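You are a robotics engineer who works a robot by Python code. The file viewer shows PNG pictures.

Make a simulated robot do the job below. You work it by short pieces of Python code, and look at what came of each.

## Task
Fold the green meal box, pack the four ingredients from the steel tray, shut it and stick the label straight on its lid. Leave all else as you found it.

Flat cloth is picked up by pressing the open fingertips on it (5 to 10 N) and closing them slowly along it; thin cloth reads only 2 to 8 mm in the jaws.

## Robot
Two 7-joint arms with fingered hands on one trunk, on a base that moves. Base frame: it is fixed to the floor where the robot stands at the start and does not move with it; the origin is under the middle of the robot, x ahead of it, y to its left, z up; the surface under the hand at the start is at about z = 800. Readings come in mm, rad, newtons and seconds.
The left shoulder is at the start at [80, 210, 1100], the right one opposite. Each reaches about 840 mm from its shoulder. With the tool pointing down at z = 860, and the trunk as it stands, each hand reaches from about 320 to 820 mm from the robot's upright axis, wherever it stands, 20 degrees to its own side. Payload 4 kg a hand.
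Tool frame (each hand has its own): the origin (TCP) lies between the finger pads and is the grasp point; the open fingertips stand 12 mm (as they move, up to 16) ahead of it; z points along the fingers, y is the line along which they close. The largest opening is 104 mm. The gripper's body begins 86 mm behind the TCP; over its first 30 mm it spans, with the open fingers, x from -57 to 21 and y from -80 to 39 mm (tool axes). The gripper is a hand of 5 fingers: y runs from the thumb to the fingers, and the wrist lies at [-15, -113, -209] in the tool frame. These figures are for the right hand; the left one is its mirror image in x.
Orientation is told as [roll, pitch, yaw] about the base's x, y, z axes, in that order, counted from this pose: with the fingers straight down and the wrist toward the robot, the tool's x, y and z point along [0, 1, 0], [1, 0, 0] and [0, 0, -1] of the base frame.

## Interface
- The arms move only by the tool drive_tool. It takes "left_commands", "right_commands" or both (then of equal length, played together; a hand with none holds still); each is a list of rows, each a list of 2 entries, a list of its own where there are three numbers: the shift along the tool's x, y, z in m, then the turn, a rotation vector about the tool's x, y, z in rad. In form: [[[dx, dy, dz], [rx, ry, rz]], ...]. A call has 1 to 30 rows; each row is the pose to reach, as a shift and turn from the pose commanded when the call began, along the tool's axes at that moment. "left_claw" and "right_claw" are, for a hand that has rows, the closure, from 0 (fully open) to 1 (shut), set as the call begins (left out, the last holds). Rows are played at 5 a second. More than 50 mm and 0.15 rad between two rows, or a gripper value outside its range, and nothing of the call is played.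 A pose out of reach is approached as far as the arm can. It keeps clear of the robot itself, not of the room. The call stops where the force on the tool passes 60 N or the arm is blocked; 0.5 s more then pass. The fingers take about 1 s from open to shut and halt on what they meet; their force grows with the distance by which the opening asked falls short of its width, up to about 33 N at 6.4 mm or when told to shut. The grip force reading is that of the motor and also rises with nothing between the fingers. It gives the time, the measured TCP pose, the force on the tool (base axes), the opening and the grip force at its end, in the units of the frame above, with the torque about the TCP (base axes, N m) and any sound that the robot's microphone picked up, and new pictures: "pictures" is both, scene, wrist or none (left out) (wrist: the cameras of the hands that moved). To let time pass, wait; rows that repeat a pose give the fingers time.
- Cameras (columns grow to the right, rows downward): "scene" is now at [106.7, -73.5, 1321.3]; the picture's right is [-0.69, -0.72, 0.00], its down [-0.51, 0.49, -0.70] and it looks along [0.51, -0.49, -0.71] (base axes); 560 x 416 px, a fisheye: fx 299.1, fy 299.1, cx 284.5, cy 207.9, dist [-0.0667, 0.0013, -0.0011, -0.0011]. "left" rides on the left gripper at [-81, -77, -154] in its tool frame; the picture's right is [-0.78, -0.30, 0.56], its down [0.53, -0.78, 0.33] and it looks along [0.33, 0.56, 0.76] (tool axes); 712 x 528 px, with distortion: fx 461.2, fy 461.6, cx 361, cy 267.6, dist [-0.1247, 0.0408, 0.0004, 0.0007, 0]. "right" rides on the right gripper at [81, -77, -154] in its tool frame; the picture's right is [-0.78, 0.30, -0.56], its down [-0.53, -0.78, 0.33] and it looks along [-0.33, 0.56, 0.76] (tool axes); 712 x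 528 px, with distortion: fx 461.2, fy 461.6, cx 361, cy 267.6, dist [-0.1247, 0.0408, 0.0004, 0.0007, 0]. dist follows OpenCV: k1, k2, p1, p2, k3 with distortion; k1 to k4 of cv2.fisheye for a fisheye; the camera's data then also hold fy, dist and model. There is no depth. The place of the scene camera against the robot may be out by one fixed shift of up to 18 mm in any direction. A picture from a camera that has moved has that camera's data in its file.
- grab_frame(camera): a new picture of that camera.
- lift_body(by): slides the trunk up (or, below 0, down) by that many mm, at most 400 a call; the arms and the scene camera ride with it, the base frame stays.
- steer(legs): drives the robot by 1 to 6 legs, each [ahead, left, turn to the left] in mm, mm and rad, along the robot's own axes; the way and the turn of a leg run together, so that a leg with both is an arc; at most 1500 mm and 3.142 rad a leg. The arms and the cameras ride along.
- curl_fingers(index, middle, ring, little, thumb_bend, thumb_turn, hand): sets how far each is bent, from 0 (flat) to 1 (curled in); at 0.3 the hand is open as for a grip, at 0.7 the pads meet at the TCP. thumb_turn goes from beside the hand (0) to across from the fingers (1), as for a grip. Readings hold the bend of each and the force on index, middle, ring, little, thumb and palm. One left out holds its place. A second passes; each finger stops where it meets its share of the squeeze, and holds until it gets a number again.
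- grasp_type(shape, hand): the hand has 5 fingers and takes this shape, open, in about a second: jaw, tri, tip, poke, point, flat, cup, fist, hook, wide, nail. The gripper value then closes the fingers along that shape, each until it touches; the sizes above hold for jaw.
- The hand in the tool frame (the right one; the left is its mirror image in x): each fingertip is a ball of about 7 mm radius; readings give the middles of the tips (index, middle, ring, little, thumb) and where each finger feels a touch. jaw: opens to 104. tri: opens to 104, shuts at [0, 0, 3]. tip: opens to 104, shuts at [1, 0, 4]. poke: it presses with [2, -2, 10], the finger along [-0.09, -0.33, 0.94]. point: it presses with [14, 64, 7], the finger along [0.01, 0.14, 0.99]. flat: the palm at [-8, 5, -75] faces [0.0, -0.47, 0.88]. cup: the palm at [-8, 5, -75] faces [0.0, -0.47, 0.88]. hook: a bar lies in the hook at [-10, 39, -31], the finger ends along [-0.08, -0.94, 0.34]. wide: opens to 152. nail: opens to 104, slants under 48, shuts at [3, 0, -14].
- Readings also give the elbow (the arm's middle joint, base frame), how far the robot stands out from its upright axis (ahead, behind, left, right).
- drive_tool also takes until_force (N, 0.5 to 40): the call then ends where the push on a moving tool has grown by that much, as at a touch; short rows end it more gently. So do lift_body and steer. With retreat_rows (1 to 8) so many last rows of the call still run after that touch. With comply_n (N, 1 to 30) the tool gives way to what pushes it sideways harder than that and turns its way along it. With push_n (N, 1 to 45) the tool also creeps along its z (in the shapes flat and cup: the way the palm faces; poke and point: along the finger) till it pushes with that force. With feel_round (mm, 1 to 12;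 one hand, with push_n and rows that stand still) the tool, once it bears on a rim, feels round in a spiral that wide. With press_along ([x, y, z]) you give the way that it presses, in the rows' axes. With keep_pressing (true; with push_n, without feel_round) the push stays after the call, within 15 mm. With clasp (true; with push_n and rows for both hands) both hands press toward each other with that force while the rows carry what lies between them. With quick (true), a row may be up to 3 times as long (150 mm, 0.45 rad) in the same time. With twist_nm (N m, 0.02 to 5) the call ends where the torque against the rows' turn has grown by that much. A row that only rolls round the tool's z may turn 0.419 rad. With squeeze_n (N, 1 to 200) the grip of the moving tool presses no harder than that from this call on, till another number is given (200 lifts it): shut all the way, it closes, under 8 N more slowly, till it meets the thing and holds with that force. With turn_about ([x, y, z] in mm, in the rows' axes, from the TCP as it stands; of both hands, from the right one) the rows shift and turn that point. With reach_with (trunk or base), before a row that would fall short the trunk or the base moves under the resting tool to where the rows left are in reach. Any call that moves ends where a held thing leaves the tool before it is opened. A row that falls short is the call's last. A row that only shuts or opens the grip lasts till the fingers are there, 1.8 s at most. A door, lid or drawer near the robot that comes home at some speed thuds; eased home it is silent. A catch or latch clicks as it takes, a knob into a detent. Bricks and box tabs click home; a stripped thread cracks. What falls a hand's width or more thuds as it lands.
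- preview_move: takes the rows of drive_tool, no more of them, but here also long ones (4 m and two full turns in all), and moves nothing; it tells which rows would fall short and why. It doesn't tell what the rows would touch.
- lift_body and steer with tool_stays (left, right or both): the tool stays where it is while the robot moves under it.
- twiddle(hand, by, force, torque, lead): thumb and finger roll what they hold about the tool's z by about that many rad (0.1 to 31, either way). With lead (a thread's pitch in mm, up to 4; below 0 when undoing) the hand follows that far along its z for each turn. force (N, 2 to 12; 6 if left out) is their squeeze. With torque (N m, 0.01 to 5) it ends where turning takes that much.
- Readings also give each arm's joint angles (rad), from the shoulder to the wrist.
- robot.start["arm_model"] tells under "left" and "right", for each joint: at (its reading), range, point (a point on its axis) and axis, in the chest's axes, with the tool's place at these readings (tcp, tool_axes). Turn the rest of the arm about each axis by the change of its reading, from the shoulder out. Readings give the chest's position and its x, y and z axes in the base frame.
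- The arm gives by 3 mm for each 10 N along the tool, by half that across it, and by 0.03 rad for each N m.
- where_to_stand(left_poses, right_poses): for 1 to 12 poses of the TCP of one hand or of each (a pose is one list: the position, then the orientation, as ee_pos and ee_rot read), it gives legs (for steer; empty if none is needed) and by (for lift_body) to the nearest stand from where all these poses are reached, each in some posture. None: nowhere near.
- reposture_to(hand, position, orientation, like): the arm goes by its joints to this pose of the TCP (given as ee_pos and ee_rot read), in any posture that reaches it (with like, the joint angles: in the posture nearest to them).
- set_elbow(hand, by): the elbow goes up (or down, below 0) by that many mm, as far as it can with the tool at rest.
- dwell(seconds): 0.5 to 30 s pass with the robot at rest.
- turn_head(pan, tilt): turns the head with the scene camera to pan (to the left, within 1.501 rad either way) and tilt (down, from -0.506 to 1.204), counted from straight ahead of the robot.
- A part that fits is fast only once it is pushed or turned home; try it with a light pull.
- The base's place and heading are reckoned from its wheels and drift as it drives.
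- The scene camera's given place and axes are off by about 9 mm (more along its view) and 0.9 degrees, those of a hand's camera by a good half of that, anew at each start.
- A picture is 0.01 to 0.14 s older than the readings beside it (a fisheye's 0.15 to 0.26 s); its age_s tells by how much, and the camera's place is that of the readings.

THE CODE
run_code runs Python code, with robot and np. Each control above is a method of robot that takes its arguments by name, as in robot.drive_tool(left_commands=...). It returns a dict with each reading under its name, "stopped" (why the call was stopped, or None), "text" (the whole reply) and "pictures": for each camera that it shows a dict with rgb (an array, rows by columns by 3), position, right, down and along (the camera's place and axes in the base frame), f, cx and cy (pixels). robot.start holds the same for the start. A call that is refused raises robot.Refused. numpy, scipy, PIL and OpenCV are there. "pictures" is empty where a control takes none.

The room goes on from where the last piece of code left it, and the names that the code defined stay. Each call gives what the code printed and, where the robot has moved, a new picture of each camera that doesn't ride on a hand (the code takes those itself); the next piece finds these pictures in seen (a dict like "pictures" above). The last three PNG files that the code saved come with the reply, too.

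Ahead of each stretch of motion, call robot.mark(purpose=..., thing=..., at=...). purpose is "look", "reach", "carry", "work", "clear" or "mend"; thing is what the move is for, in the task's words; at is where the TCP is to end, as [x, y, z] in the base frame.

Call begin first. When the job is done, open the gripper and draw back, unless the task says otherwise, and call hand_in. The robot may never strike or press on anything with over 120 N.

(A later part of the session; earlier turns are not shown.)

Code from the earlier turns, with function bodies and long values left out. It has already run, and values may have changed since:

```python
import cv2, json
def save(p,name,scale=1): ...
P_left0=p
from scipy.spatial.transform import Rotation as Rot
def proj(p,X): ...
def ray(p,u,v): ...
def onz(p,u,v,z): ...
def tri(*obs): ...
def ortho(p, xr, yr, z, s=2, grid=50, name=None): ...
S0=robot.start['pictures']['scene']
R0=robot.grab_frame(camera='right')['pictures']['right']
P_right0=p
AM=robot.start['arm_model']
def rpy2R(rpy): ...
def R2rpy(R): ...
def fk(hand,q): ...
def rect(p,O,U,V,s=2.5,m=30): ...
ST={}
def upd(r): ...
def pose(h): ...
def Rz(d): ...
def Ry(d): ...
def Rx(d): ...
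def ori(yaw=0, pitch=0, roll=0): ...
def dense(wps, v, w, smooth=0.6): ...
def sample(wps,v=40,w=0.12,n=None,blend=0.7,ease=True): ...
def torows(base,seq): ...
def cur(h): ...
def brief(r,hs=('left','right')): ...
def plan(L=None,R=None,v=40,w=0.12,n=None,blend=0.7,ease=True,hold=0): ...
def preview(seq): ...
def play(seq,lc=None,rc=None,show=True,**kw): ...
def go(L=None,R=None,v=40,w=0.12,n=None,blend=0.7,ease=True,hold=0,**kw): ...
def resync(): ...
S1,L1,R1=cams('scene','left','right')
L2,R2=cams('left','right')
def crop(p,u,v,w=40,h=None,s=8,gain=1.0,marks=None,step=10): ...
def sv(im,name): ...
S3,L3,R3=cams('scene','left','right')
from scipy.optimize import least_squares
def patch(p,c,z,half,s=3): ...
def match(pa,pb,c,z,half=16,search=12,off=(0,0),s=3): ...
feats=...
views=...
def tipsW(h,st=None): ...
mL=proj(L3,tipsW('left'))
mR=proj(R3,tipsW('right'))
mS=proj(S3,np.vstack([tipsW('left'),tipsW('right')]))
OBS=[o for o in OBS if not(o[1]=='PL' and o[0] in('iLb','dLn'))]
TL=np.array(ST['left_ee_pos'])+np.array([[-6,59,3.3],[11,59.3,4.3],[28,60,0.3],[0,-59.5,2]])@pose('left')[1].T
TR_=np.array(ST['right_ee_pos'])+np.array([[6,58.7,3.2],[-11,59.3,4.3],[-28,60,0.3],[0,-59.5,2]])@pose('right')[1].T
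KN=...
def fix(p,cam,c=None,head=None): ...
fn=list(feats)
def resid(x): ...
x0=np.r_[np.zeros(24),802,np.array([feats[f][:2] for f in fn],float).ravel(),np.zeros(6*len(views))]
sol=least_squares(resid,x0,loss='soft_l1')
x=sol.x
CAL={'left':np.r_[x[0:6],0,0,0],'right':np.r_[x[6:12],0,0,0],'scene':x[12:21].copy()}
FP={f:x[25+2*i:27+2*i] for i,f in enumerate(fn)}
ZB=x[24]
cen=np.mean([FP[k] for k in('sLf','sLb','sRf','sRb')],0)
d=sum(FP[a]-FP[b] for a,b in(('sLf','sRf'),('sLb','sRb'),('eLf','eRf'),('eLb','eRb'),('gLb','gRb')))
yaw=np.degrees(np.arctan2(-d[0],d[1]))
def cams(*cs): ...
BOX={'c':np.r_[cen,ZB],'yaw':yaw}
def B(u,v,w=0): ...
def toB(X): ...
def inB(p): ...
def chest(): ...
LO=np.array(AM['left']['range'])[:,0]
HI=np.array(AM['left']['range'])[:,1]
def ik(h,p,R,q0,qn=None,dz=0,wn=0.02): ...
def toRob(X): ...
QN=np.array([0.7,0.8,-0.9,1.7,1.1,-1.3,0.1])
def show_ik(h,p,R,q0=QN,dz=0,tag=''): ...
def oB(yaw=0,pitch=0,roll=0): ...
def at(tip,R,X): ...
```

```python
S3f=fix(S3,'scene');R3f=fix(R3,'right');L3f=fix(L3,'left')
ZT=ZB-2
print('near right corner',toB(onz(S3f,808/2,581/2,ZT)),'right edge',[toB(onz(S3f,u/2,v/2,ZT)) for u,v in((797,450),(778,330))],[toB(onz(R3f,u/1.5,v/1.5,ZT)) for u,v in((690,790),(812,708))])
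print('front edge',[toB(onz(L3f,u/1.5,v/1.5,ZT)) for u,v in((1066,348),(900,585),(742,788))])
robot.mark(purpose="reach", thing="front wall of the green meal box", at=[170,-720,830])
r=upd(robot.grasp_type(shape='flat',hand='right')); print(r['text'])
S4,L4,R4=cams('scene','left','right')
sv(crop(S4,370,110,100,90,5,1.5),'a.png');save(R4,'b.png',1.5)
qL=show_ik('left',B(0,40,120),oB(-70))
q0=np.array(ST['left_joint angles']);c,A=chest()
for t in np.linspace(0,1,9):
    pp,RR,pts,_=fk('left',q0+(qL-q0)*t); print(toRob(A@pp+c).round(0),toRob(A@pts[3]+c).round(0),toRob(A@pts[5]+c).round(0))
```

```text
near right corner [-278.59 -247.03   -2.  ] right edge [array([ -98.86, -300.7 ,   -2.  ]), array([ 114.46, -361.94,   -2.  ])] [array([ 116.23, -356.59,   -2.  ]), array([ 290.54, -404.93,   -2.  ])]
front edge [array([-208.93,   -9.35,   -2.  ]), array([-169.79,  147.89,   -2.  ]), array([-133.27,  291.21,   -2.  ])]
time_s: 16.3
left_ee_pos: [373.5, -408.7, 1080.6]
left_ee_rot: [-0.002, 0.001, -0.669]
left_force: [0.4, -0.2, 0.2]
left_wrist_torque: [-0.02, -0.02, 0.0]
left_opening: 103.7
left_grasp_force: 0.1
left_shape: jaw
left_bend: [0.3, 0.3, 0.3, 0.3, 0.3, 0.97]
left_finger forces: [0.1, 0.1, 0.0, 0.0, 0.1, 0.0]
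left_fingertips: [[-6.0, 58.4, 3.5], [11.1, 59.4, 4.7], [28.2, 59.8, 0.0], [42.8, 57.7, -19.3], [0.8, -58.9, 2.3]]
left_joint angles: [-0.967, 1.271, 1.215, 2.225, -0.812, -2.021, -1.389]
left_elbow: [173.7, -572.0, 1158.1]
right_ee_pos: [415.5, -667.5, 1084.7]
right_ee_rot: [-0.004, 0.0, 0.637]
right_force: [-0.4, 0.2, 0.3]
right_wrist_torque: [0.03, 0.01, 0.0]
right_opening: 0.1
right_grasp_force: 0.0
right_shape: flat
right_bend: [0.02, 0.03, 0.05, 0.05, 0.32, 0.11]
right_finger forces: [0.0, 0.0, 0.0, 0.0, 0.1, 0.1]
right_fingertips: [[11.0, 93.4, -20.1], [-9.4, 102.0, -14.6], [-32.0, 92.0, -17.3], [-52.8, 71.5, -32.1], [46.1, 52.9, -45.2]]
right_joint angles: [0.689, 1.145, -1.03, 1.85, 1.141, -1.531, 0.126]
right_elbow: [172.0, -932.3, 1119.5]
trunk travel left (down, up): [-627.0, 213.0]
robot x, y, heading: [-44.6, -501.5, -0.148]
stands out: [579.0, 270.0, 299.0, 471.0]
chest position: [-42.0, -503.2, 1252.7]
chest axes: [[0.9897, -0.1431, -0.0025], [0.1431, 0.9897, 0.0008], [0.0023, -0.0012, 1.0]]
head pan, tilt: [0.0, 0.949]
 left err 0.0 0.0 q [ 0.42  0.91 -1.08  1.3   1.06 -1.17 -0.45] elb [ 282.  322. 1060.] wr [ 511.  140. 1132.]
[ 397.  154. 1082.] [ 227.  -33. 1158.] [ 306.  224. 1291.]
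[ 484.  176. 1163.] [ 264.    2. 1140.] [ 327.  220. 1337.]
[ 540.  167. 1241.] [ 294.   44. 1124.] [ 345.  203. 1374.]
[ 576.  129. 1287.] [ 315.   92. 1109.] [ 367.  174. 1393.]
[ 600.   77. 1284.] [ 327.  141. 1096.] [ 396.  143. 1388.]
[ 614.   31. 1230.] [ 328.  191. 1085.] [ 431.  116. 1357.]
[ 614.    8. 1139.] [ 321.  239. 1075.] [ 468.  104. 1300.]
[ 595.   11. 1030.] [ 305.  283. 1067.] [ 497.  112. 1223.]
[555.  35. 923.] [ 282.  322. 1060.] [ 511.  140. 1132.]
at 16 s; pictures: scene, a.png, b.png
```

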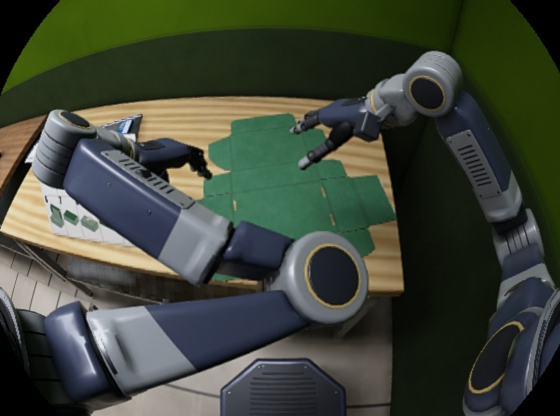

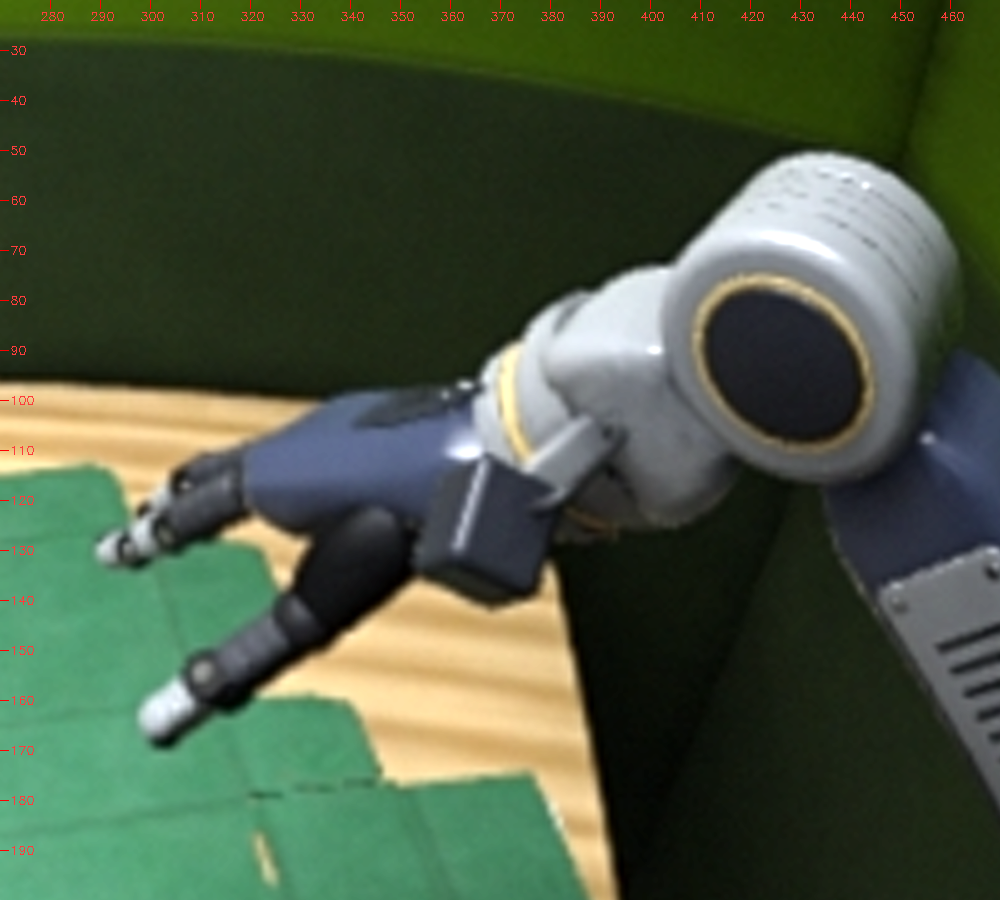

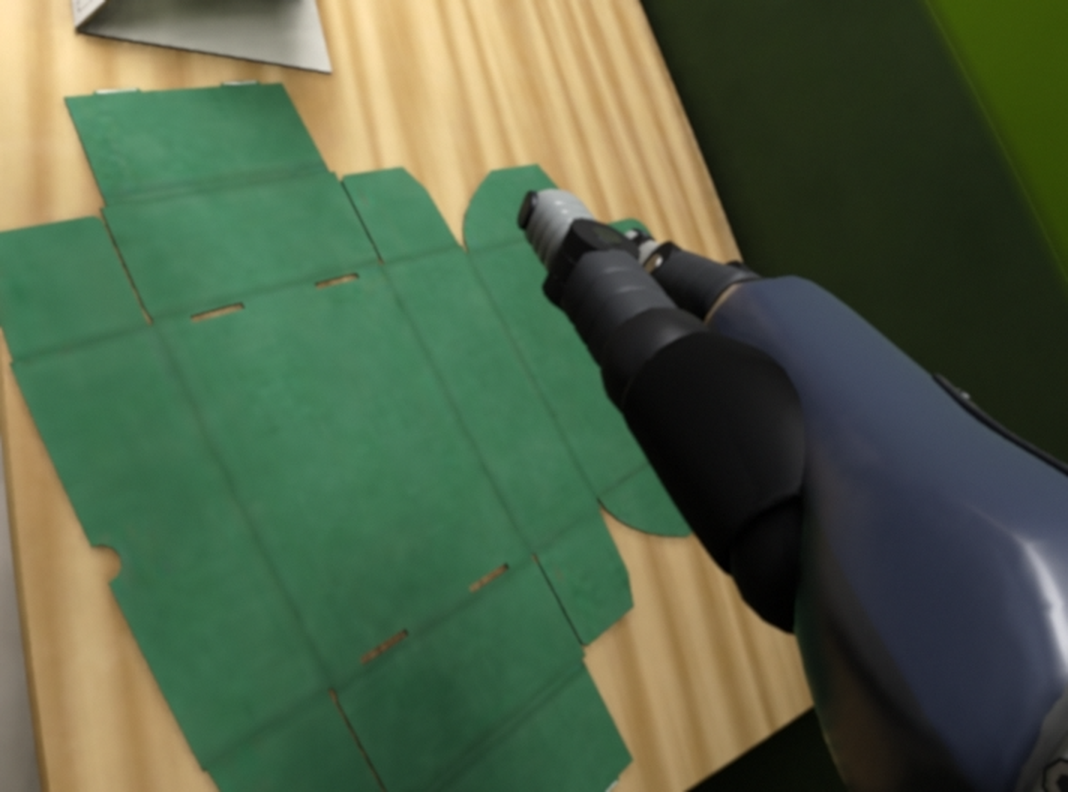

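```python
FLAT=np.array([[11,93.4,-20.1],[-9.4,102,-14.6],[-32,92,-17.3],[-52.8,71.5,-32.1],[46.1,52.9,-45.2]])
JOPEN=np.array([[6,59,3],[-11,59,4],[-28,60,0],[-43,57,-19],[0,-60,2.]]);JSHUT=np.array([[6,7,4],[-11,7,4],[-27,8,0],[-42,10,-12],[0,-8,3.]])
MCP=np.array([[7,20,-59],[-11,23,-58],[-29,20,-57],[-46,12,-63],[8,-36,-88.]]);FL=np.array([83,90,82,68,102.])
def mir(h,P): return np.array(P,float)*([-1,1,1] if h=='left' else [1,1,1])
def jaw(c): return JOPEN+(JSHUT-JOPEN)*c
def spheres(h,tips):
    # tips in right-hand convention; returns n x 4 (tool frame), labels
    S=[];lab=[]
    for i in range(5):
        a=MCP[i];b=tips[i];d=np.linalg.norm(b-a);L_=max(FL[i],d)
        bul=np.sqrt(3*d*(L_-d)/8)
        e=(b-a)/d; n=np.array([0,e[2],-e[1]]) if i<4 else np.array([0.2,-e[2],e[1]]); n=n/np.linalg.norm(n)
        for t in np.linspace(0,1,15):
            r=(7+2.5*(1-t)) if i<4 else np.interp(t,[0,.35,.55,1],[17,16,10,7.5])
            S.append(np.r_[a+(b-a)*t+n*bul*4*t*(1-t),r]);lab.append('IMRLT'[i]+'%.1f'%t)
    for x_ in(-44,-28,-12,8):
        for s_ in(10,28,46,64): S.append(np.r_[x_,20-0.88*s_,-61-0.56*s_,14]);lab.append('palm')
    for s_,r in((0,30),(30,35),(60,40),(95,50),(120,50)): S.append(np.r_[-15,-43-0.6*s_,-115-0.8*s_,r]);lab.append('wrist')
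    S.append([85,-84,-163,28]);lab.append('cam')
    S=np.array(S,float);S[:,:3]=mir(h,S[:,:3]);return S,lab
def world(S,pR): return np.c_[pR[0]+S[:,:3]@pR[1].T,S[:,3]]
def drawS(p,W,im=None,col=(255,0,255),s=1):
    im=cv2.resize(p['rgb'],None,fx=s,fy=s,interpolation=cv2.INTER_CUBIC) if im is None else im
    uv=proj(p,W[:,:3]);d=np.linalg.norm(W[:,:3]-p['position'],axis=1)
    for (u,v),r,dd in zip(uv,W[:,3],d):
        if u>-1e3: cv2.circle(im,(int(u*s+s/2),int(v*s+s/2)),int(p['f']*r/dd*s),col,1)
    return im
im=drawS(S4,world(spheres('right',FLAT)[0],pose('right')),s=3);im=drawS(S4,world(spheres('left',JOPEN)[0],pose('left')),im,s=3);sv(im[100:800,100:1500],'a.png')
sv(drawS(L4,world(spheres('left',JOPEN)[0][:-6],pose('left')),s=1),'b.png')
MID=FLAT[1]
for yw in (30,45,60):
    for X in (B(-290,-45,-25),B(-245,-45,-20),B(-140,-45,70)):
        show_ik('right',*at(MID,oB(yw),X),tag=f'flat {yw}')
seq=plan(L=[(B(-20,60,130),oB(-60)),(B(0,40,30),oB(-70))],R=[at(MID,oB(45),B(-200,-130,150))])
preview(seq)
```

```text
flat 30 right err 37.3 12.3 q [ 1.86  0.97 -2.56  1.98  0.8  -0.66 -0.22] elb [  -0. -452. 1096.] wr [ 208. -263.  991.]
flat 30 right err 19.9 6.7 q [ 1.86  0.9  -2.56  1.97  0.63 -0.63 -0.1 ] elb [   3. -442. 1080.] wr [ 213. -247.  988.]
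flat 30 right err 0.0 0.0 q [ 0.57 -0.28 -0.42  2.09  0.38 -1.41 -0.86] elb [  -7. -163.  969.] wr [ 272. -217. 1067.]
flat 45 right err 16.8 5.6 q [ 1.86  1.02 -2.56  1.92  1.08 -0.56 -0.69] elb [  -3. -460. 1111.] wr [ 205. -288.  979.]
flat 45 right err 0.1 0.0 q [ 1.81  0.99 -2.56  1.92  0.88 -0.48 -0.5 ] elb [  10. -459. 1101.] wr [ 211. -273.  977.]
flat 45 right err 0.0 0.0 q [ 0.8  -0.09 -0.57  1.96  0.55 -1.61 -1.1 ] elb [  43. -186.  956.] wr [ 314. -254. 1067.]
flat 60 right err 0.1 0.0 q [ 1.75  1.08 -2.53  1.86  1.35 -0.52 -1.09] elb [  22. -475. 1125.] wr [ 217. -305.  972.]
flat 60 right err 0.1 0.0 q [ 1.68  0.97 -2.36  1.8   1.32 -0.66 -1.04] elb [  40. -462. 1096.] wr [ 262. -297.  977.]
flat 60 right err 0.0 0.0 q [ 1.41  0.69 -1.67  1.78  1.18 -1.25 -0.9 ] elb [  94. -401. 1022.] wr [ 365. -278. 1067.]
every row is in reach
left fingertips at the last pose, as now bent (base frame): [[525.0, -606.0, 830.0], [541.0, -601.0, 829.0], [557.0, -596.0, 833.0], [570.0, -587.0, 852.0], [487.0, -496.0, 831.0]]
right fingertips at the last pose, as now bent (base frame): [[294.0, -717.0, 957.0], [316.0, -725.0, 952.0], [325.0, -748.0, 955.0], [327.0, -777.0, 969.0], [241.0, -723.0, 982.0]]
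at 16 s; pictures: scene, a.png, b.png
```

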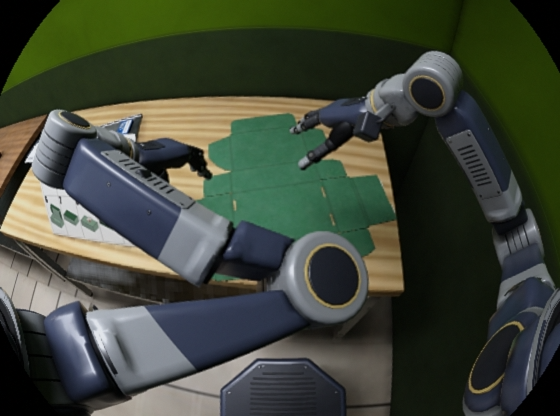

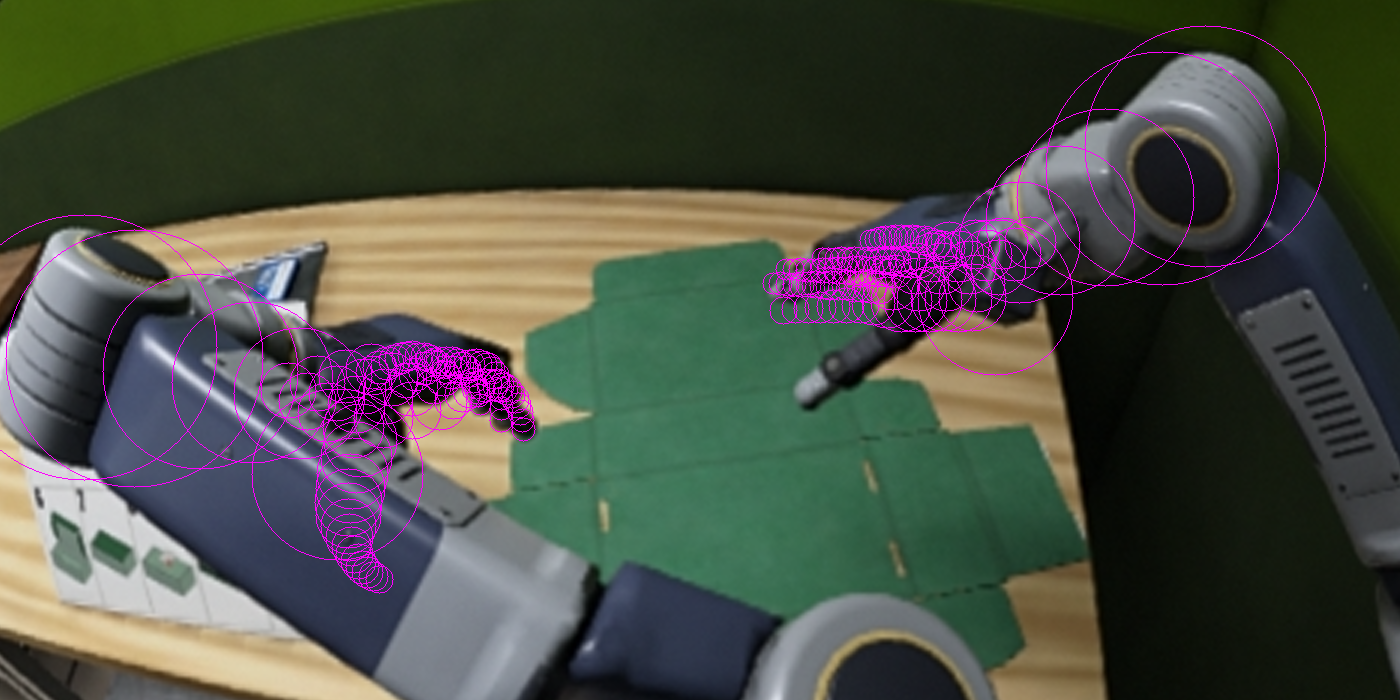

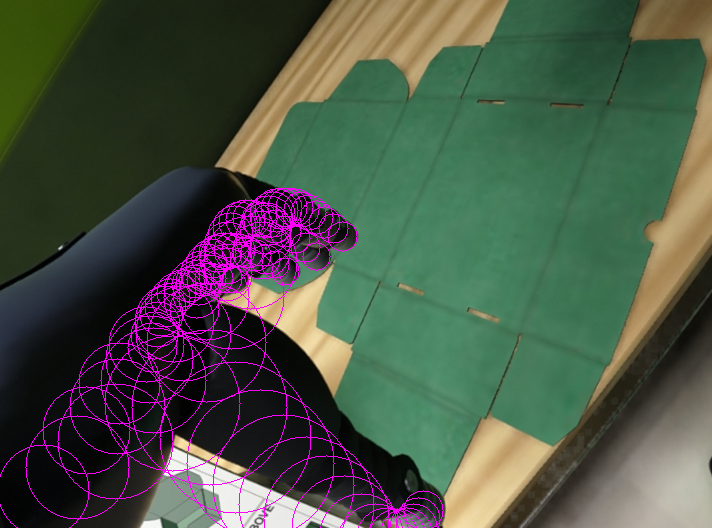

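```python
X,e=tri((S4,302.5,162.5),(R4,366,142));p_,R_=pose('right');print(R_.T@(X-p_),e)
r=robot.grab_frame(camera='right');print(r.keys());print(r['text'])
W=p_+FLAT@R_.T
print(proj(S4,W),proj(R4,W))
sv(crop(R4,420,200,120,120,4,1.5,proj(R4,W)),'a.png')
```

```text
[ 67.88  13.41 -57.71] [19.502027973168403, 19.5020279731685]
dict_keys(['stopped', 'text', 'taken', 'pictures'])
taken
[[290.6  127.46]
 [294.84 122.8 ]
 [307.05 118.87]
 [323.16 112.93]
 [293.87 136.44]] [[423.24 167.83]
 [448.88 186.44]
 [480.06 223.36]
 [525.65 266.25]
 [373.38 147.28]]
at 16 s; pictures: a.png
```

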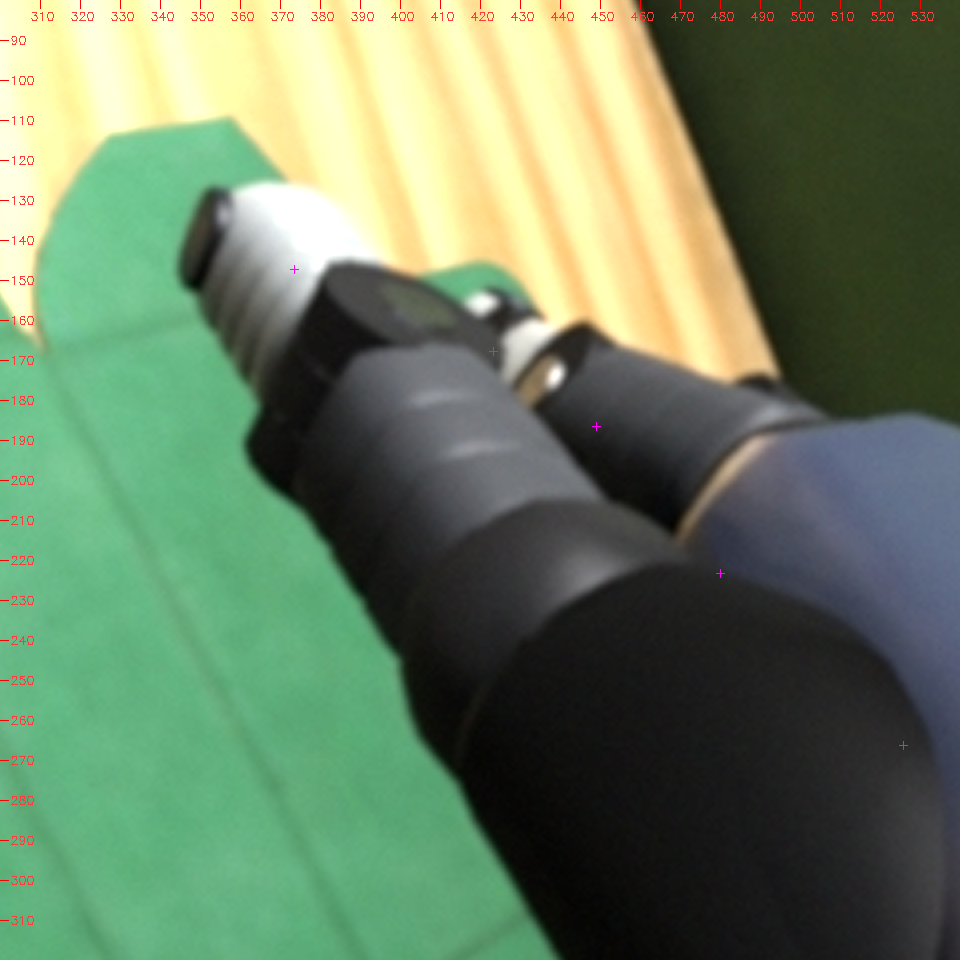

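```python
robot.mark(purpose="reach", thing="green meal box", at=B(0,40,30).tolist())
r=upd(robot.steer(legs=[[-5,56,np.radians(6.5)]])); resync(); print(r['robot x, y, heading'],r['stopped'])
r=upd(robot.turn_head(pan=-0.27,tilt=0.98))
S5,L5,R5=cams('scene','left','right')
def boxfit(ps,zs=0,feat=None,ref=None):
    # shift and turn of the flat features against the reference top view
    pass
REF={'L':inB(L3f),'R':inB(R3f)}
FB={f:toB(np.r_[FP[f],ZB])[:2] for f in FP}
def locate(p,fs,search=15,thr=0.85):
    A=[];Bq=[]
    for f in fs:
        ref=REF['L'] if feats[f][2] is L3 else REF['R']
        uv=proj(inB(p),np.r_[FB[f],0]);H_,W_=p['rgb'].shape[:2]
        if not(12<uv[0]<W_-12 and 12<uv[1]<H_-12): continue
        c,sc=match(ref,inB(p),FB[f],0,half=24 if f[0]=='s' else 16,search=search)
        if sc>thr: A.append(FB[f]);Bq.append(c)
    A=np.array(A);Bq=np.array(Bq)
    if len(A)<2: print('few',A,Bq);return None
    a=A-A.mean(0);b=Bq-Bq.mean(0);th=np.degrees(np.arctan2((a[:,0]*b[:,1]-a[:,1]*b[:,0]).sum(),(a*b).sum()))
    t=Bq.mean(0)-Rz(th)[:2,:2]@A.mean(0);res=Bq-A@Rz(th)[:2,:2].T-t
    print(len(A),'shift',t,'turn %.2f'%th,'res %.1f'%np.abs(res).max());return t,th
for p in(S5,L5,R5): locate(p,list(FB),thr=0.9)
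seq=plan(L=[(B(-10,70,130),oB(-60)),(B(0,40,25),oB(-70))],R=[at(MID,oB(45),B(-230,-110,110))])
preview(seq)
```

```text
[-42.4, -443.9, -0.024] None
14 shift [ 1.52 -0.51] turn -0.10 res 2.4
16 shift [-1.91  1.47] turn 0.08 res 1.7
12 shift [-0.82  0.19] turn -0.01 res 1.4
every row is in reach
left fingertips at the last pose, as now bent (base frame): [[527.0, -605.0, 825.0], [544.0, -599.0, 824.0], [560.0, -594.0, 828.0], [572.0, -586.0, 847.0], [489.0, -494.0, 825.0]]
right fingertips at the last pose, as now bent (base frame): [[263.0, -698.0, 919.0], [288.0, -703.0, 918.0], [298.0, -726.0, 923.0], [297.0, -757.0, 932.0], [217.0, -705.0, 946.0]]
at 19 s; pictures: scene
```

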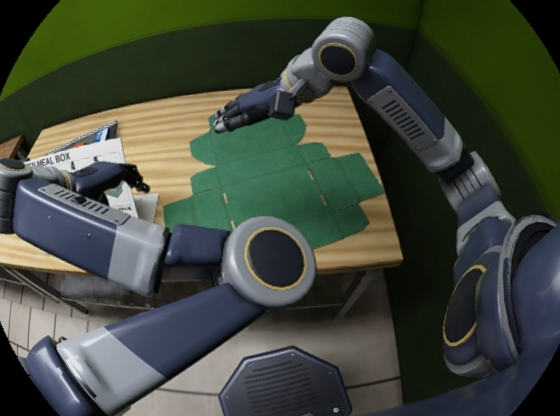

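```python
robot.mark(purpose="reach", thing="base of the green meal box", at=B(0,40,10).tolist())
r=play(seq,lc=0.7)
print(r['left_joint angles'],r['right_joint angles'],r['left_fingertips'],r['chest position'])
L6,R6=cams('left','right');save(L6,'a.png');save(R6,'b.png')
```

```text
t 22.7 stopped None
  left p [ 510.  -547.4  826.1] rpy° [  0.2   0.1 -68.3] F [-0.2, 0.0, -1.2] T [0.03, -0.01, -0.04] open 30.2 ff [0.1, 0.0, 0.0, 0.1, 0.0, 0.0] elb [188.6, -453.2, 1104.2]
  right p [ 208.  -773.9  900.5] rpy° [-0.1 -0.2 46.5] F [-0.4, -0.2, 0.4] T [-0.02, 0.05, 0.0] open 0.1 ff [0.1, 0.0, 0.1, 0.0, 0.0, 0.0] elb [-77.8, -934.1, 1306.9]
  | left joints allow a turn about the tool's z of: [0.698, -2.094]
  | right joints allow a turn about the tool's z of: [0.175, -3.84]
[-0.869, 1.063, 1.492, 0.86, -0.457, -1.127, -1.438] [1.866, 1.705, -2.347, 2.054, 2.234, -0.429, -1.395] [[-5.6, 22.0, 3.3], [11.0, 21.6, 4.3], [26.4, 23.4, 0.0], [42.8, 25.3, -11.1], [-0.2, -23.2, 2.8]] [-41.2, -447.2, 1255.3]
at 23 s; pictures: scene, a.png, b.png
```

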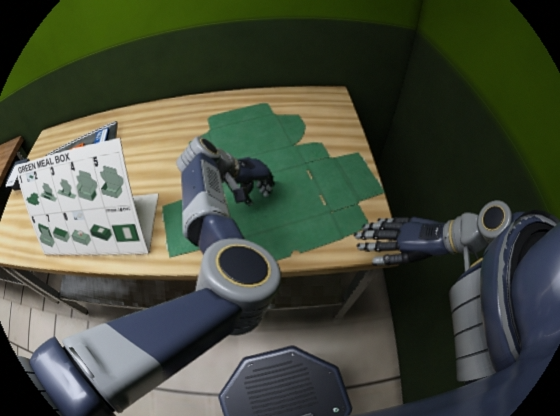

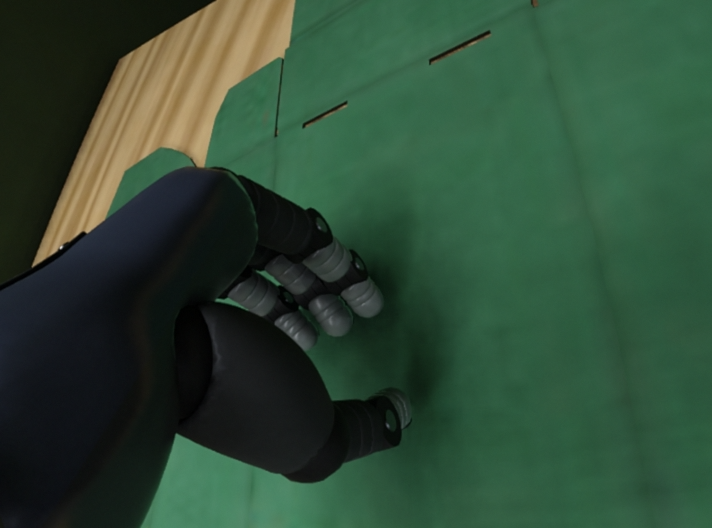

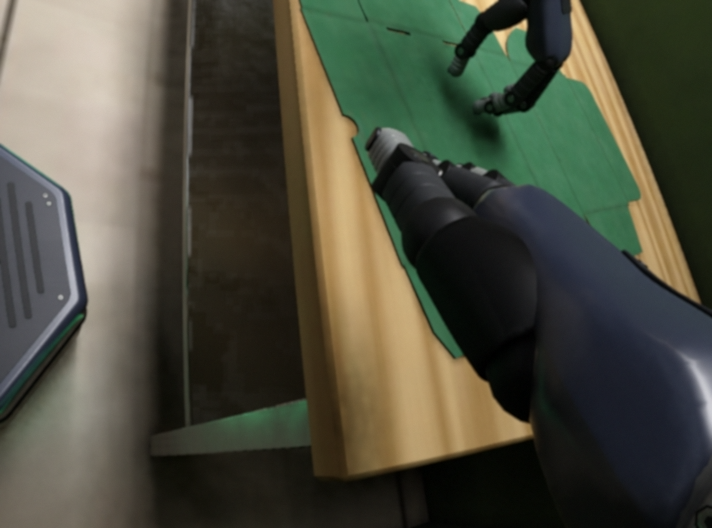

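```python
robot.mark(purpose="reach", thing="base of the green meal box", at=B(0,40,11).tolist())
p,R=cur('left')
r=go(L=[(p-[0,0,20],R)],v=10,ease=False,until_force=3)
print(tipsW('left'))
robot.mark(purpose="work", thing="green meal box blank, slid to the table's edge", at=B(-85,35,10).tolist())
resync();p,R=pose('left');pL0=p.copy()
r=go(L=[(p+Rz(BOX['yaw'])@[-85,-5,0],R)],v=14,push_n=8,keep_pressing=True)
print(tipsW('left'),pose('left')[0]-pL0)
BOX0=dict(BOX)
BOX['c']=BOX['c']+np.r_[(pose('left')[0]-pL0)[:2],0]
S7,L7,R7=cams('scene','left','right');save(L7,'a.png');save(R7,'b.png')
for p in(S7,L7,R7): locate(p,list(FB),thr=0.9)
```

```text
! left off by [ 2.8 -1.4  8. ]
t 24.0 stopped stopped in row 2 (left hand): the force on the tool changed by as much as was asked; the commanded pose now lies on the row's line, as far along as the tool got
  left p [ 512.6 -550.6  815.5] rpy° [  0.2   0.1 -68.3] F [0.0, 0.3, -0.4] T [-0.02, 0.02, 0.02] open 31.0 ff [0.0, 0.0, 0.0, 0.1, 0.4, 0.1] elb [190.9, -451.7, 1100.1]
  | left_touch: [-, -, -, -, [-3.8, -27.1, 12.3]]
  | left joints allow a turn about the tool's z of: [0.524, -1.047]
  | stopped in row 2 (left hand): the force on the tool changed by as much as was asked; the commanded pose now lies on the row's line, as far along as the tool got
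[[ 516.08 -574.18  811.05]
 [ 530.82 -566.59  811.22]
 [ 545.78 -562.58  815.58]
 [ 561.68 -558.31  826.75]
 [ 504.24 -527.66  812.63]]
t 26.0 stopped None
  left p [ 429.5 -556.1  816.5] rpy° [  0.3  -0.3 -68.1] F [3.4, 1.1, 7.7] T [0.22, 0.09, -0.09] open 30.9 ff [0.0, 0.1, 0.1, 0.0, 9.1, 0.0] elb [104.4, -470.4, 1078.7]
  | left_touch: [-, -, -, -, [-2.5, -26.9, 11.9]]
  | left joints allow a turn about the tool's z of: [1.222, -1.047]
[[ 431.46 -580.01  813.38]
 [ 447.78 -572.06  812.36]
 [ 462.72 -567.98  816.75]
 [ 478.57 -563.6   827.94]
 [ 422.17 -534.59  813.89]] [-83.1  -5.5   1. ]
few [] []
few [[  46.16 -122.06]] [[  36.91 -115.99]]
few [] []
at 26 s; pictures: scene, a.png, b.png
```

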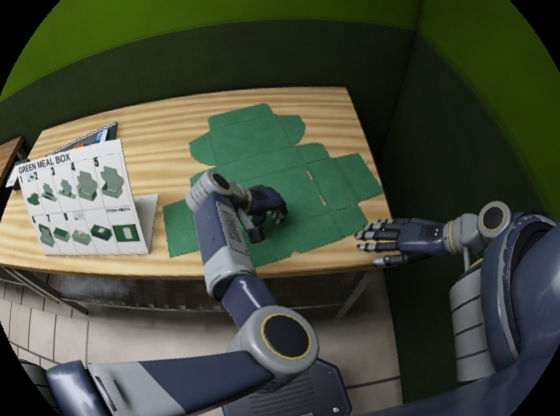

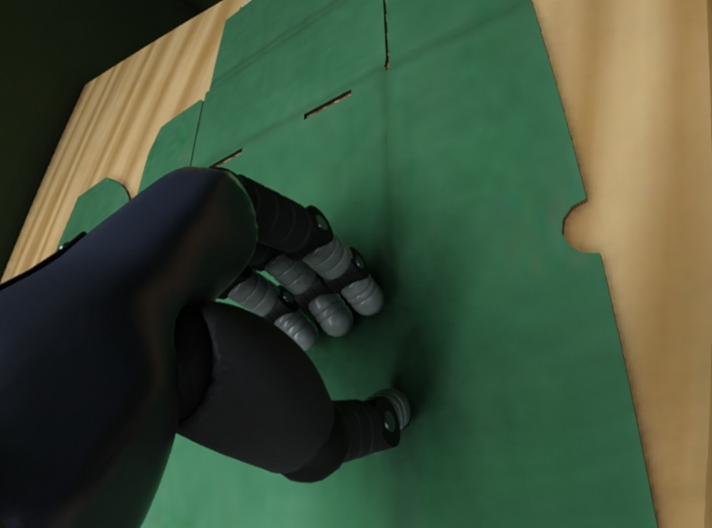

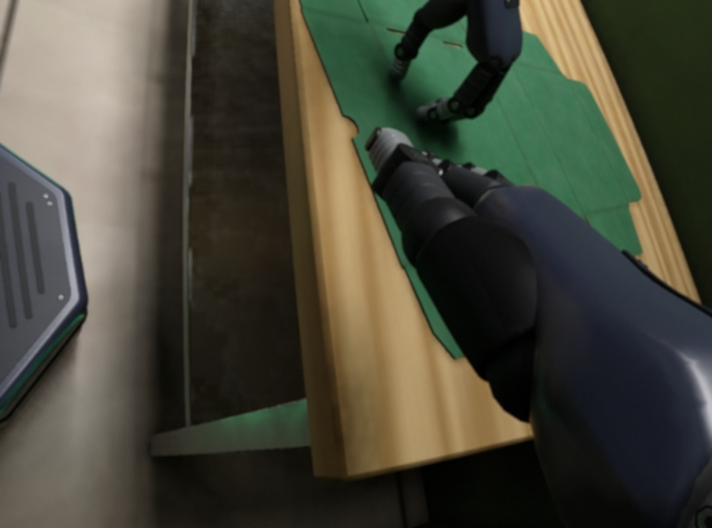

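```python
BOX.update(BOX0); BOX['c']=np.r_[BOX0['c'][:2],803.0]
for p in(S7,L7,R7): locate(p,list(FB),thr=0.9)
robot.mark(purpose="mend", thing="base of the green meal box", at=B(0,30,11).tolist())
resync();p,R=pose('left')
r=go(L=[(p+[8,0,14],R),(B(-10,30,26),oB(-70)),(B(0,30,19),oB(-70))],v=22,lc=0.0)
r=go(L=[(B(0,30,6),oB(-70))],v=7,ease=False,until_force=5)
print(r['left_fingertips'])
```

```text
16 shift [1.47 0.72] turn -0.07 res 2.4
5 shift [-3.7   4.29] turn 0.10 res 3.6
9 shift [-2.43 -0.02] turn 0.04 res 2.5
  ! left off by [-2.1 -0.5 -5.3]
t 27.7 stopped None
  left p [ 508.  -559.7  816.7] rpy° [ -0.2   0.4 -68.3] F [0.5, 0.5, 0.0] T [0.01, -0.01, -0.02] open 103.2 ff [0.1, 0.1, 0.0, 0.0, 0.0, 0.0] elb [184.7, -448.1, 1100.4]
  | left joints allow a turn about the tool's z of: [0.524, -2.094]
  ! left off by [-1.1 -0.7  5.8]
t 28.7 stopped stopped in row 2 (left hand): the force on the tool changed by as much as was asked; the commanded pose now lies on the row's line, as far along as the tool got
  left p [ 509.  -559.9  814.8] rpy° [  0.    0.  -68.2] F [-1.0, -0.3, 0.5] T [-0.08, -0.04, -0.03] open 103.2 ff [0.1, 0.9, 0.0, 0.0, 0.0, 0.0] elb [189.3, -449.6, 1100.0]
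  | left_touch: [-, [9.3, 62.1, 11.7], -, -, -]
  | left joints allow a turn about the tool's z of: [0.524, -2.094]
  | stopped in row 2 (left hand): the force on the tool changed by as much as was asked; the commanded pose now lies on the row's line, as far along as the tool got
[[-5.9, 55.8, 4.5], [11.0, 59.1, 4.6], [28.1, 60.4, -0.3], [42.8, 57.4, -19.2], [0.0, -60.1, 2.1]]
at 29 s; pictures: scene
```

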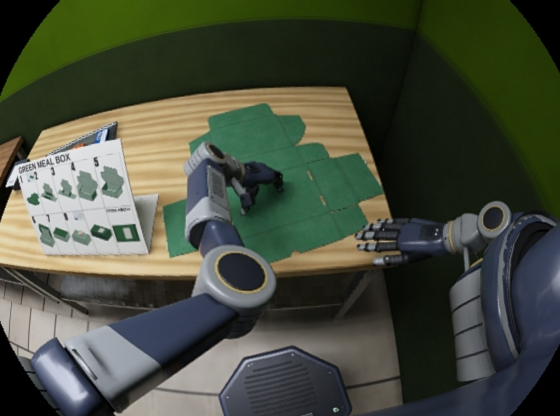

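```python
robot.mark(purpose="work", thing="green meal box blank, slid to the table's edge", at=B(-85,25,-5).tolist())
r=upd(robot.grasp_type(shape='wide',hand='left'));print(r['left_fingertips'],r['left_force'])
resync();p,R=pose('left')
r=go(L=[(p-[0,0,28],R)],v=10,ease=False,until_force=5)
print(r['left_fingertips'])
```

```text
[[-5.9, 81.6, -13.0], [11.2, 82.1, -12.1], [28.3, 81.6, -15.4], [43.8, 72.5, -32.3], [-0.9, -84.3, -15.0]] [0.0, 0.0, -0.5]
  ! left off by [ 1.1 -0.4 10.9]
t 31.3 stopped stopped in row 3 (left hand): the force on the tool changed by as much as was asked; the commanded pose now lies on the row's line, as far along as the tool got
  left p [ 509.7 -559.9  797.2] rpy° [ -0.1  -0.1 -68.4] F [0.0, 0.0, 1.4] T [-0.07, -0.06, 0.04] open 151.6 ff [0.1, 1.3, 0.0, 0.1, 0.1, 0.0] elb [190.4, -443.2, 1091.5]
  | left_touch: [-, [10.3, 87.7, -7.0], -, -, -]
  | left joints allow a turn about the tool's z of: [0.524, -1.047]
  | stopped in row 3 (left hand): the force on the tool changed by as much as was asked; the commanded pose now lies on the row's line, as far along as the tool got
[[-6.2, 82.2, -14.0], [11.4, 83.6, -13.9], [28.0, 83.0, -16.8], [45.3, 77.7, -37.6], [0.9, -84.5, -14.9]]
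at 31 s; pictures: scene
```

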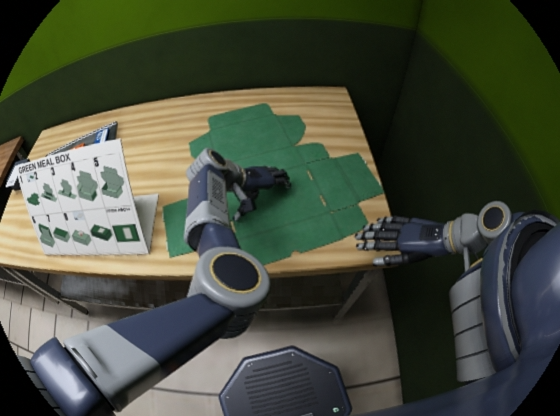

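```python
resync();p,R=pose('left');pL0=p.copy()
r=go(L=[(p+Rz(BOX['yaw'])@[-25,-1.5,0],R)],n=3,ease=False,push_n=7,keep_pressing=True)
print(r['left_fingertips'],pose('left')[0]-pL0)
S7,L7,R7=cams('scene','left','right');save(L7,'a.png');save(R7,'b.png')
for p in(S7,L7,R7): locate(p,list(FB),search=30,thr=0.9)
```

```text
t 32.4 stopped None
  left p [ 485.  -560.8  795.4] rpy° [  0.1  -0.4 -67.9] F [3.2, -0.8, 6.2] T [-0.22, -0.17, 0.1] open 151.6 ff [0.1, 4.4, 0.0, 0.1, 1.7, 0.1] elb [163.3, -454.1, 1081.2]
  | left_touch: [-, [9.6, 88.2, -6.8], -, -, [-0.3, -84.2, -8.2]]
  | left joints allow a turn about the tool's z of: [0.698, -1.047]
[[-6.3, 83.8, -13.8], [12.2, 85.1, -13.4], [28.0, 83.0, -16.8], [45.3, 77.7, -37.6], [0.4, -83.9, -15.8]] [-24.7  -0.9  -1.8]
16 shift [1.46 1.3 ] turn -0.08 res 6.9
6 shift [-0.29  3.42] turn -0.24 res 3.6
8 shift [-2.88 -0.32] turn -0.02 res 4.7
at 32 s; pictures: scene, a.png, b.png
```

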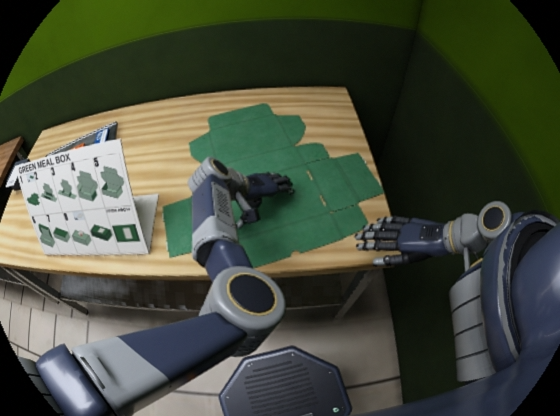

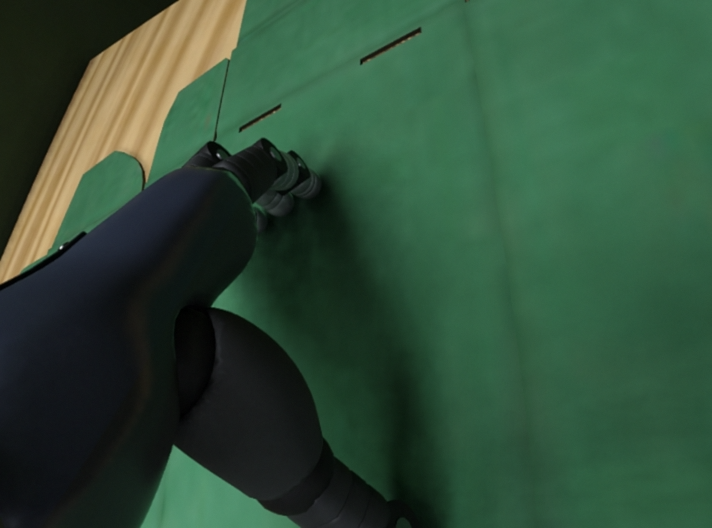

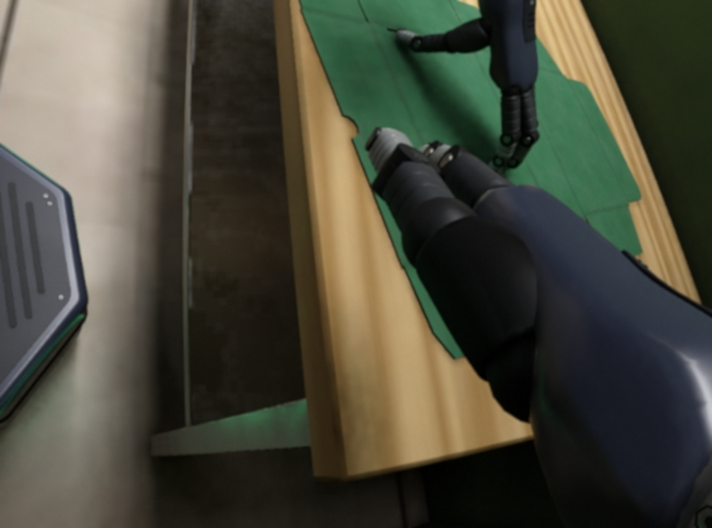

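```python
robot.mark(purpose="mend", thing="rear edges of the box's side walls", at=B(112,245,10).tolist())
resync();p,R=pose('left')
NAIL=np.array([0,-22,12.])
RLd=oB(20);RRd=oB(35,-15)
seq=plan(L=[(p+[0,0,45],R),at(NAIL,oB(-15),B(50,160,50)),at(NAIL,RLd,B(93,238,30)),at(NAIL,RLd,B(93,238,10))],
         R=[at(MID,oB(40,-8),B(-50,-210,90)),at(MID,RRd,B(97,-250,40)),at(MID,RRd,B(97,-250,17))],v=42,w=0.13,hold=1)
print(len(seq['left']));preview(seq)
```

```text
16
every row is in reach
left fingertips at the last pose, as now bent (base frame): [[696.0, -317.0, 836.0], [691.0, -300.0, 836.0], [684.0, -286.0, 839.0], [673.0, -271.0, 860.0], [538.0, -373.0, 838.0]]
right fingertips at the last pose, as now bent (base frame): [[600.0, -821.0, 832.0], [620.0, -834.0, 824.0], [628.0, -857.0, 831.0], [627.0, -885.0, 850.0], [557.0, -818.0, 864.0]]
at 32 s; pictures: scene
```

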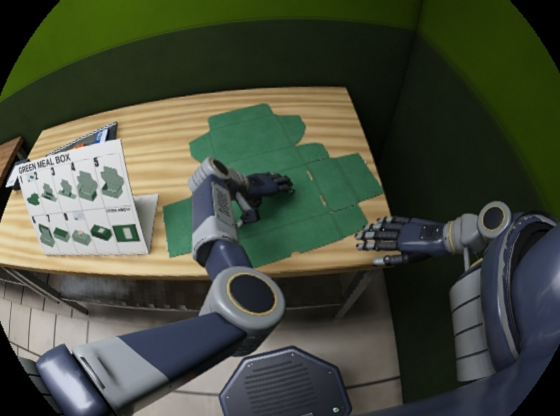

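```python
from scipy.spatial import ConvexHull
L1f=fix(L1,'left');R2f=fix(R2,'right');R1f=fix(R1,'right')
print('plate',onz(R3f,78/1.5,33/1.5,802),onz(R3f,331/1.5,71/1.5,802))
S7f=S7
print('card TR',tri((fix(S0,'scene'),354/2,227/2),(S7,120.5,139.5)),'BR',onz(S7,151,253.5,803))
CARD=np.array([[445,-243,800],[545,183,800],[592,-279,1078],[692,147,1078],[634,-289,800],[734,137,800.]])
HULL=ConvexHull(CARD).equations
def cardclear(h,seq_,tips):
    S,lab=spheres(h,tips);best=(1e9,)
    for i,pR in enumerate(seq_):
        W=world(S,pR);d=(W[:,:3]@HULL[:,:3].T+HULL[:,3]).max(1)-W[:,3];k=d.argmin()
        if d[k]<best[0]:best=(round(d[k],1),i,lab[k])
    return best
print(cardclear('left',seq['left'],jaw(0.8)))
```

```text
plate [ 446.37 -241.27  802.  ] [ 632.15 -279.31  802.  ]
card TR (array([ 586.79, -270.91, 1067.6 ]), [1.2401813189508972, 1.2401813189509874]) BR [ 445.11 -242.46  803.  ]
(np.float64(-6.0), 15, 'L0.2')
at 32 s; pictures: none, as the robot has not moved
```

```python
for yw in (0,20,40):
    for rl in (0,10,20):
        for v_ in (226,238):
            R_=oB(yw,0,rl);print(yw,rl,v_,cardclear('left',[at(NAIL,R_,B(93,v_,z)) for z in (0,30)],jaw(0.8)))
for yw in (0,20):
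    R_=oB(yw);print(cardclear('left',[at(NAIL,R_,B(172,180,z)) for z in (0,30)],jaw(0.8)));show_ik('left',*at(NAIL,R_,B(172,180,0)))
```

```text
0 0 226 (np.float64(12.9), 1, 'palm')
0 0 238 (np.float64(1.3), 1, 'palm')
0 10 226 (np.float64(22.3), 0, 'L0.8')
0 10 238 (np.float64(11.9), 0, 'L0.9')
0 20 226 (np.float64(30.1), 0, 'L0.9')
0 20 238 (np.float64(18.6), 1, 'L0.9')
20 0 226 (np.float64(1.6), 0, 'L0.5')
20 0 238 (np.float64(-6.9), 0, 'L0.2')
20 10 226 (np.float64(9.5), 0, 'L0.6')
20 10 238 (np.float64(-0.2), 0, 'L0.8')
20 20 226 (np.float64(17.5), 1, 'L0.6')
20 20 238 (np.float64(6.5), 0, 'L0.8')
40 0 226 (np.float64(-1.1), 0, 'L0.5')
40 0 238 (np.float64(-12.7), 1, 'L0.5')
40 10 226 (np.float64(4.4), 1, 'L0.6')
40 10 238 (np.float64(-7.2), 1, 'L0.6')
40 20 226 (np.float64(9.6), 1, 'R0.6')
40 20 238 (np.float64(-1.4), 0, 'L0.6')
(np.float64(48.8), 0, 'palm')
 left err 8.6 1.8 q [-0.22  1.16 -1.17  0.04  0.79 -0.56  0.57] elb [ 347.  165. 1130.] wr [ 613.   72. 1024.]
(np.float64(50.7), 0, 'palm')
 left err 14.1 3.2 q [-0.27  1.17 -1.3   0.04  0.65 -0.71  1.1 ] elb [ 346.  152. 1133.] wr [ 606.   46. 1025.]
at 32 s; pictures: none, as the robot has not moved
```

```python
RLd=oB(0,0,10)
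seq=plan(L=[(p+[0,0,45],R),at(NAIL,oB(-20,0,10),B(50,160,45)),at(NAIL,RLd,B(93,228,26)),at(NAIL,RLd,B(93,228,9))],
         R=[at(MID,oB(40,-8),B(-50,-210,90)),at(MID,RRd,B(97,-245,40)),at(MID,RRd,B(97,-245,16))],v=42,w=0.13,hold=1)
print(cardclear('left',seq['left'],jaw(0.8)))
r=play(seq,lc=0.87)
print(r['left_fingertips'],toB(tipsW('left')[4]),toB(tipsW('right')[1]),r['left_joint angles'],r['right_joint angles'])
L8,R8=cams('left','right');save(L8,'a.png',1.5);save(R8,'b.png',1.5)
```

```text
(np.float64(20.9), 12, 'L0.9')
  ! left off by [-0.1 -2.8 -4.4]
t 35.9 stopped None
  left p [ 619.1 -362.7  819.4] rpy° [10.4  0.7  1.4] F [-0.1, 0.8, 0.2] T [-0.02, 0.03, 0.01] open 17.5 ff [0.1, 0.1, 0.0, 0.1, 0.1, 0.0] elb [212.2, -426.4, 1095.7]
  right p [ 530.3 -885.1  832.5] rpy° [ 0.2 14.9 36.7] F [-0.3, 0.7, 0.2] T [-0.01, 0.0, -0.03] open 0.1 ff [0.0, 0.0, 0.0, 0.0, 0.0, 0.1] elb [226.0, -879.6, 1200.7]
  | left joints allow a turn about the tool's z of: [1.222, -0.873]
  | right joints allow a turn about the tool's z of: [0.524, -0.175]
[[-6.1, 15.6, 4.8], [11.1, 16.3, 3.9], [29.0, 16.8, -1.0], [43.0, 19.0, -12.4], [-0.6, -16.5, 2.5]] [ 98.33 223.09  14.03] [ 104.22 -242.7    21.01] [-0.726, 1.023, 1.393, 0.815, -1.227, -0.677, -0.014] [0.757, 1.349, -2.053, 0.541, 2.257, -0.922, -1.096]
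at 36 s; pictures: scene, a.png, b.png
```

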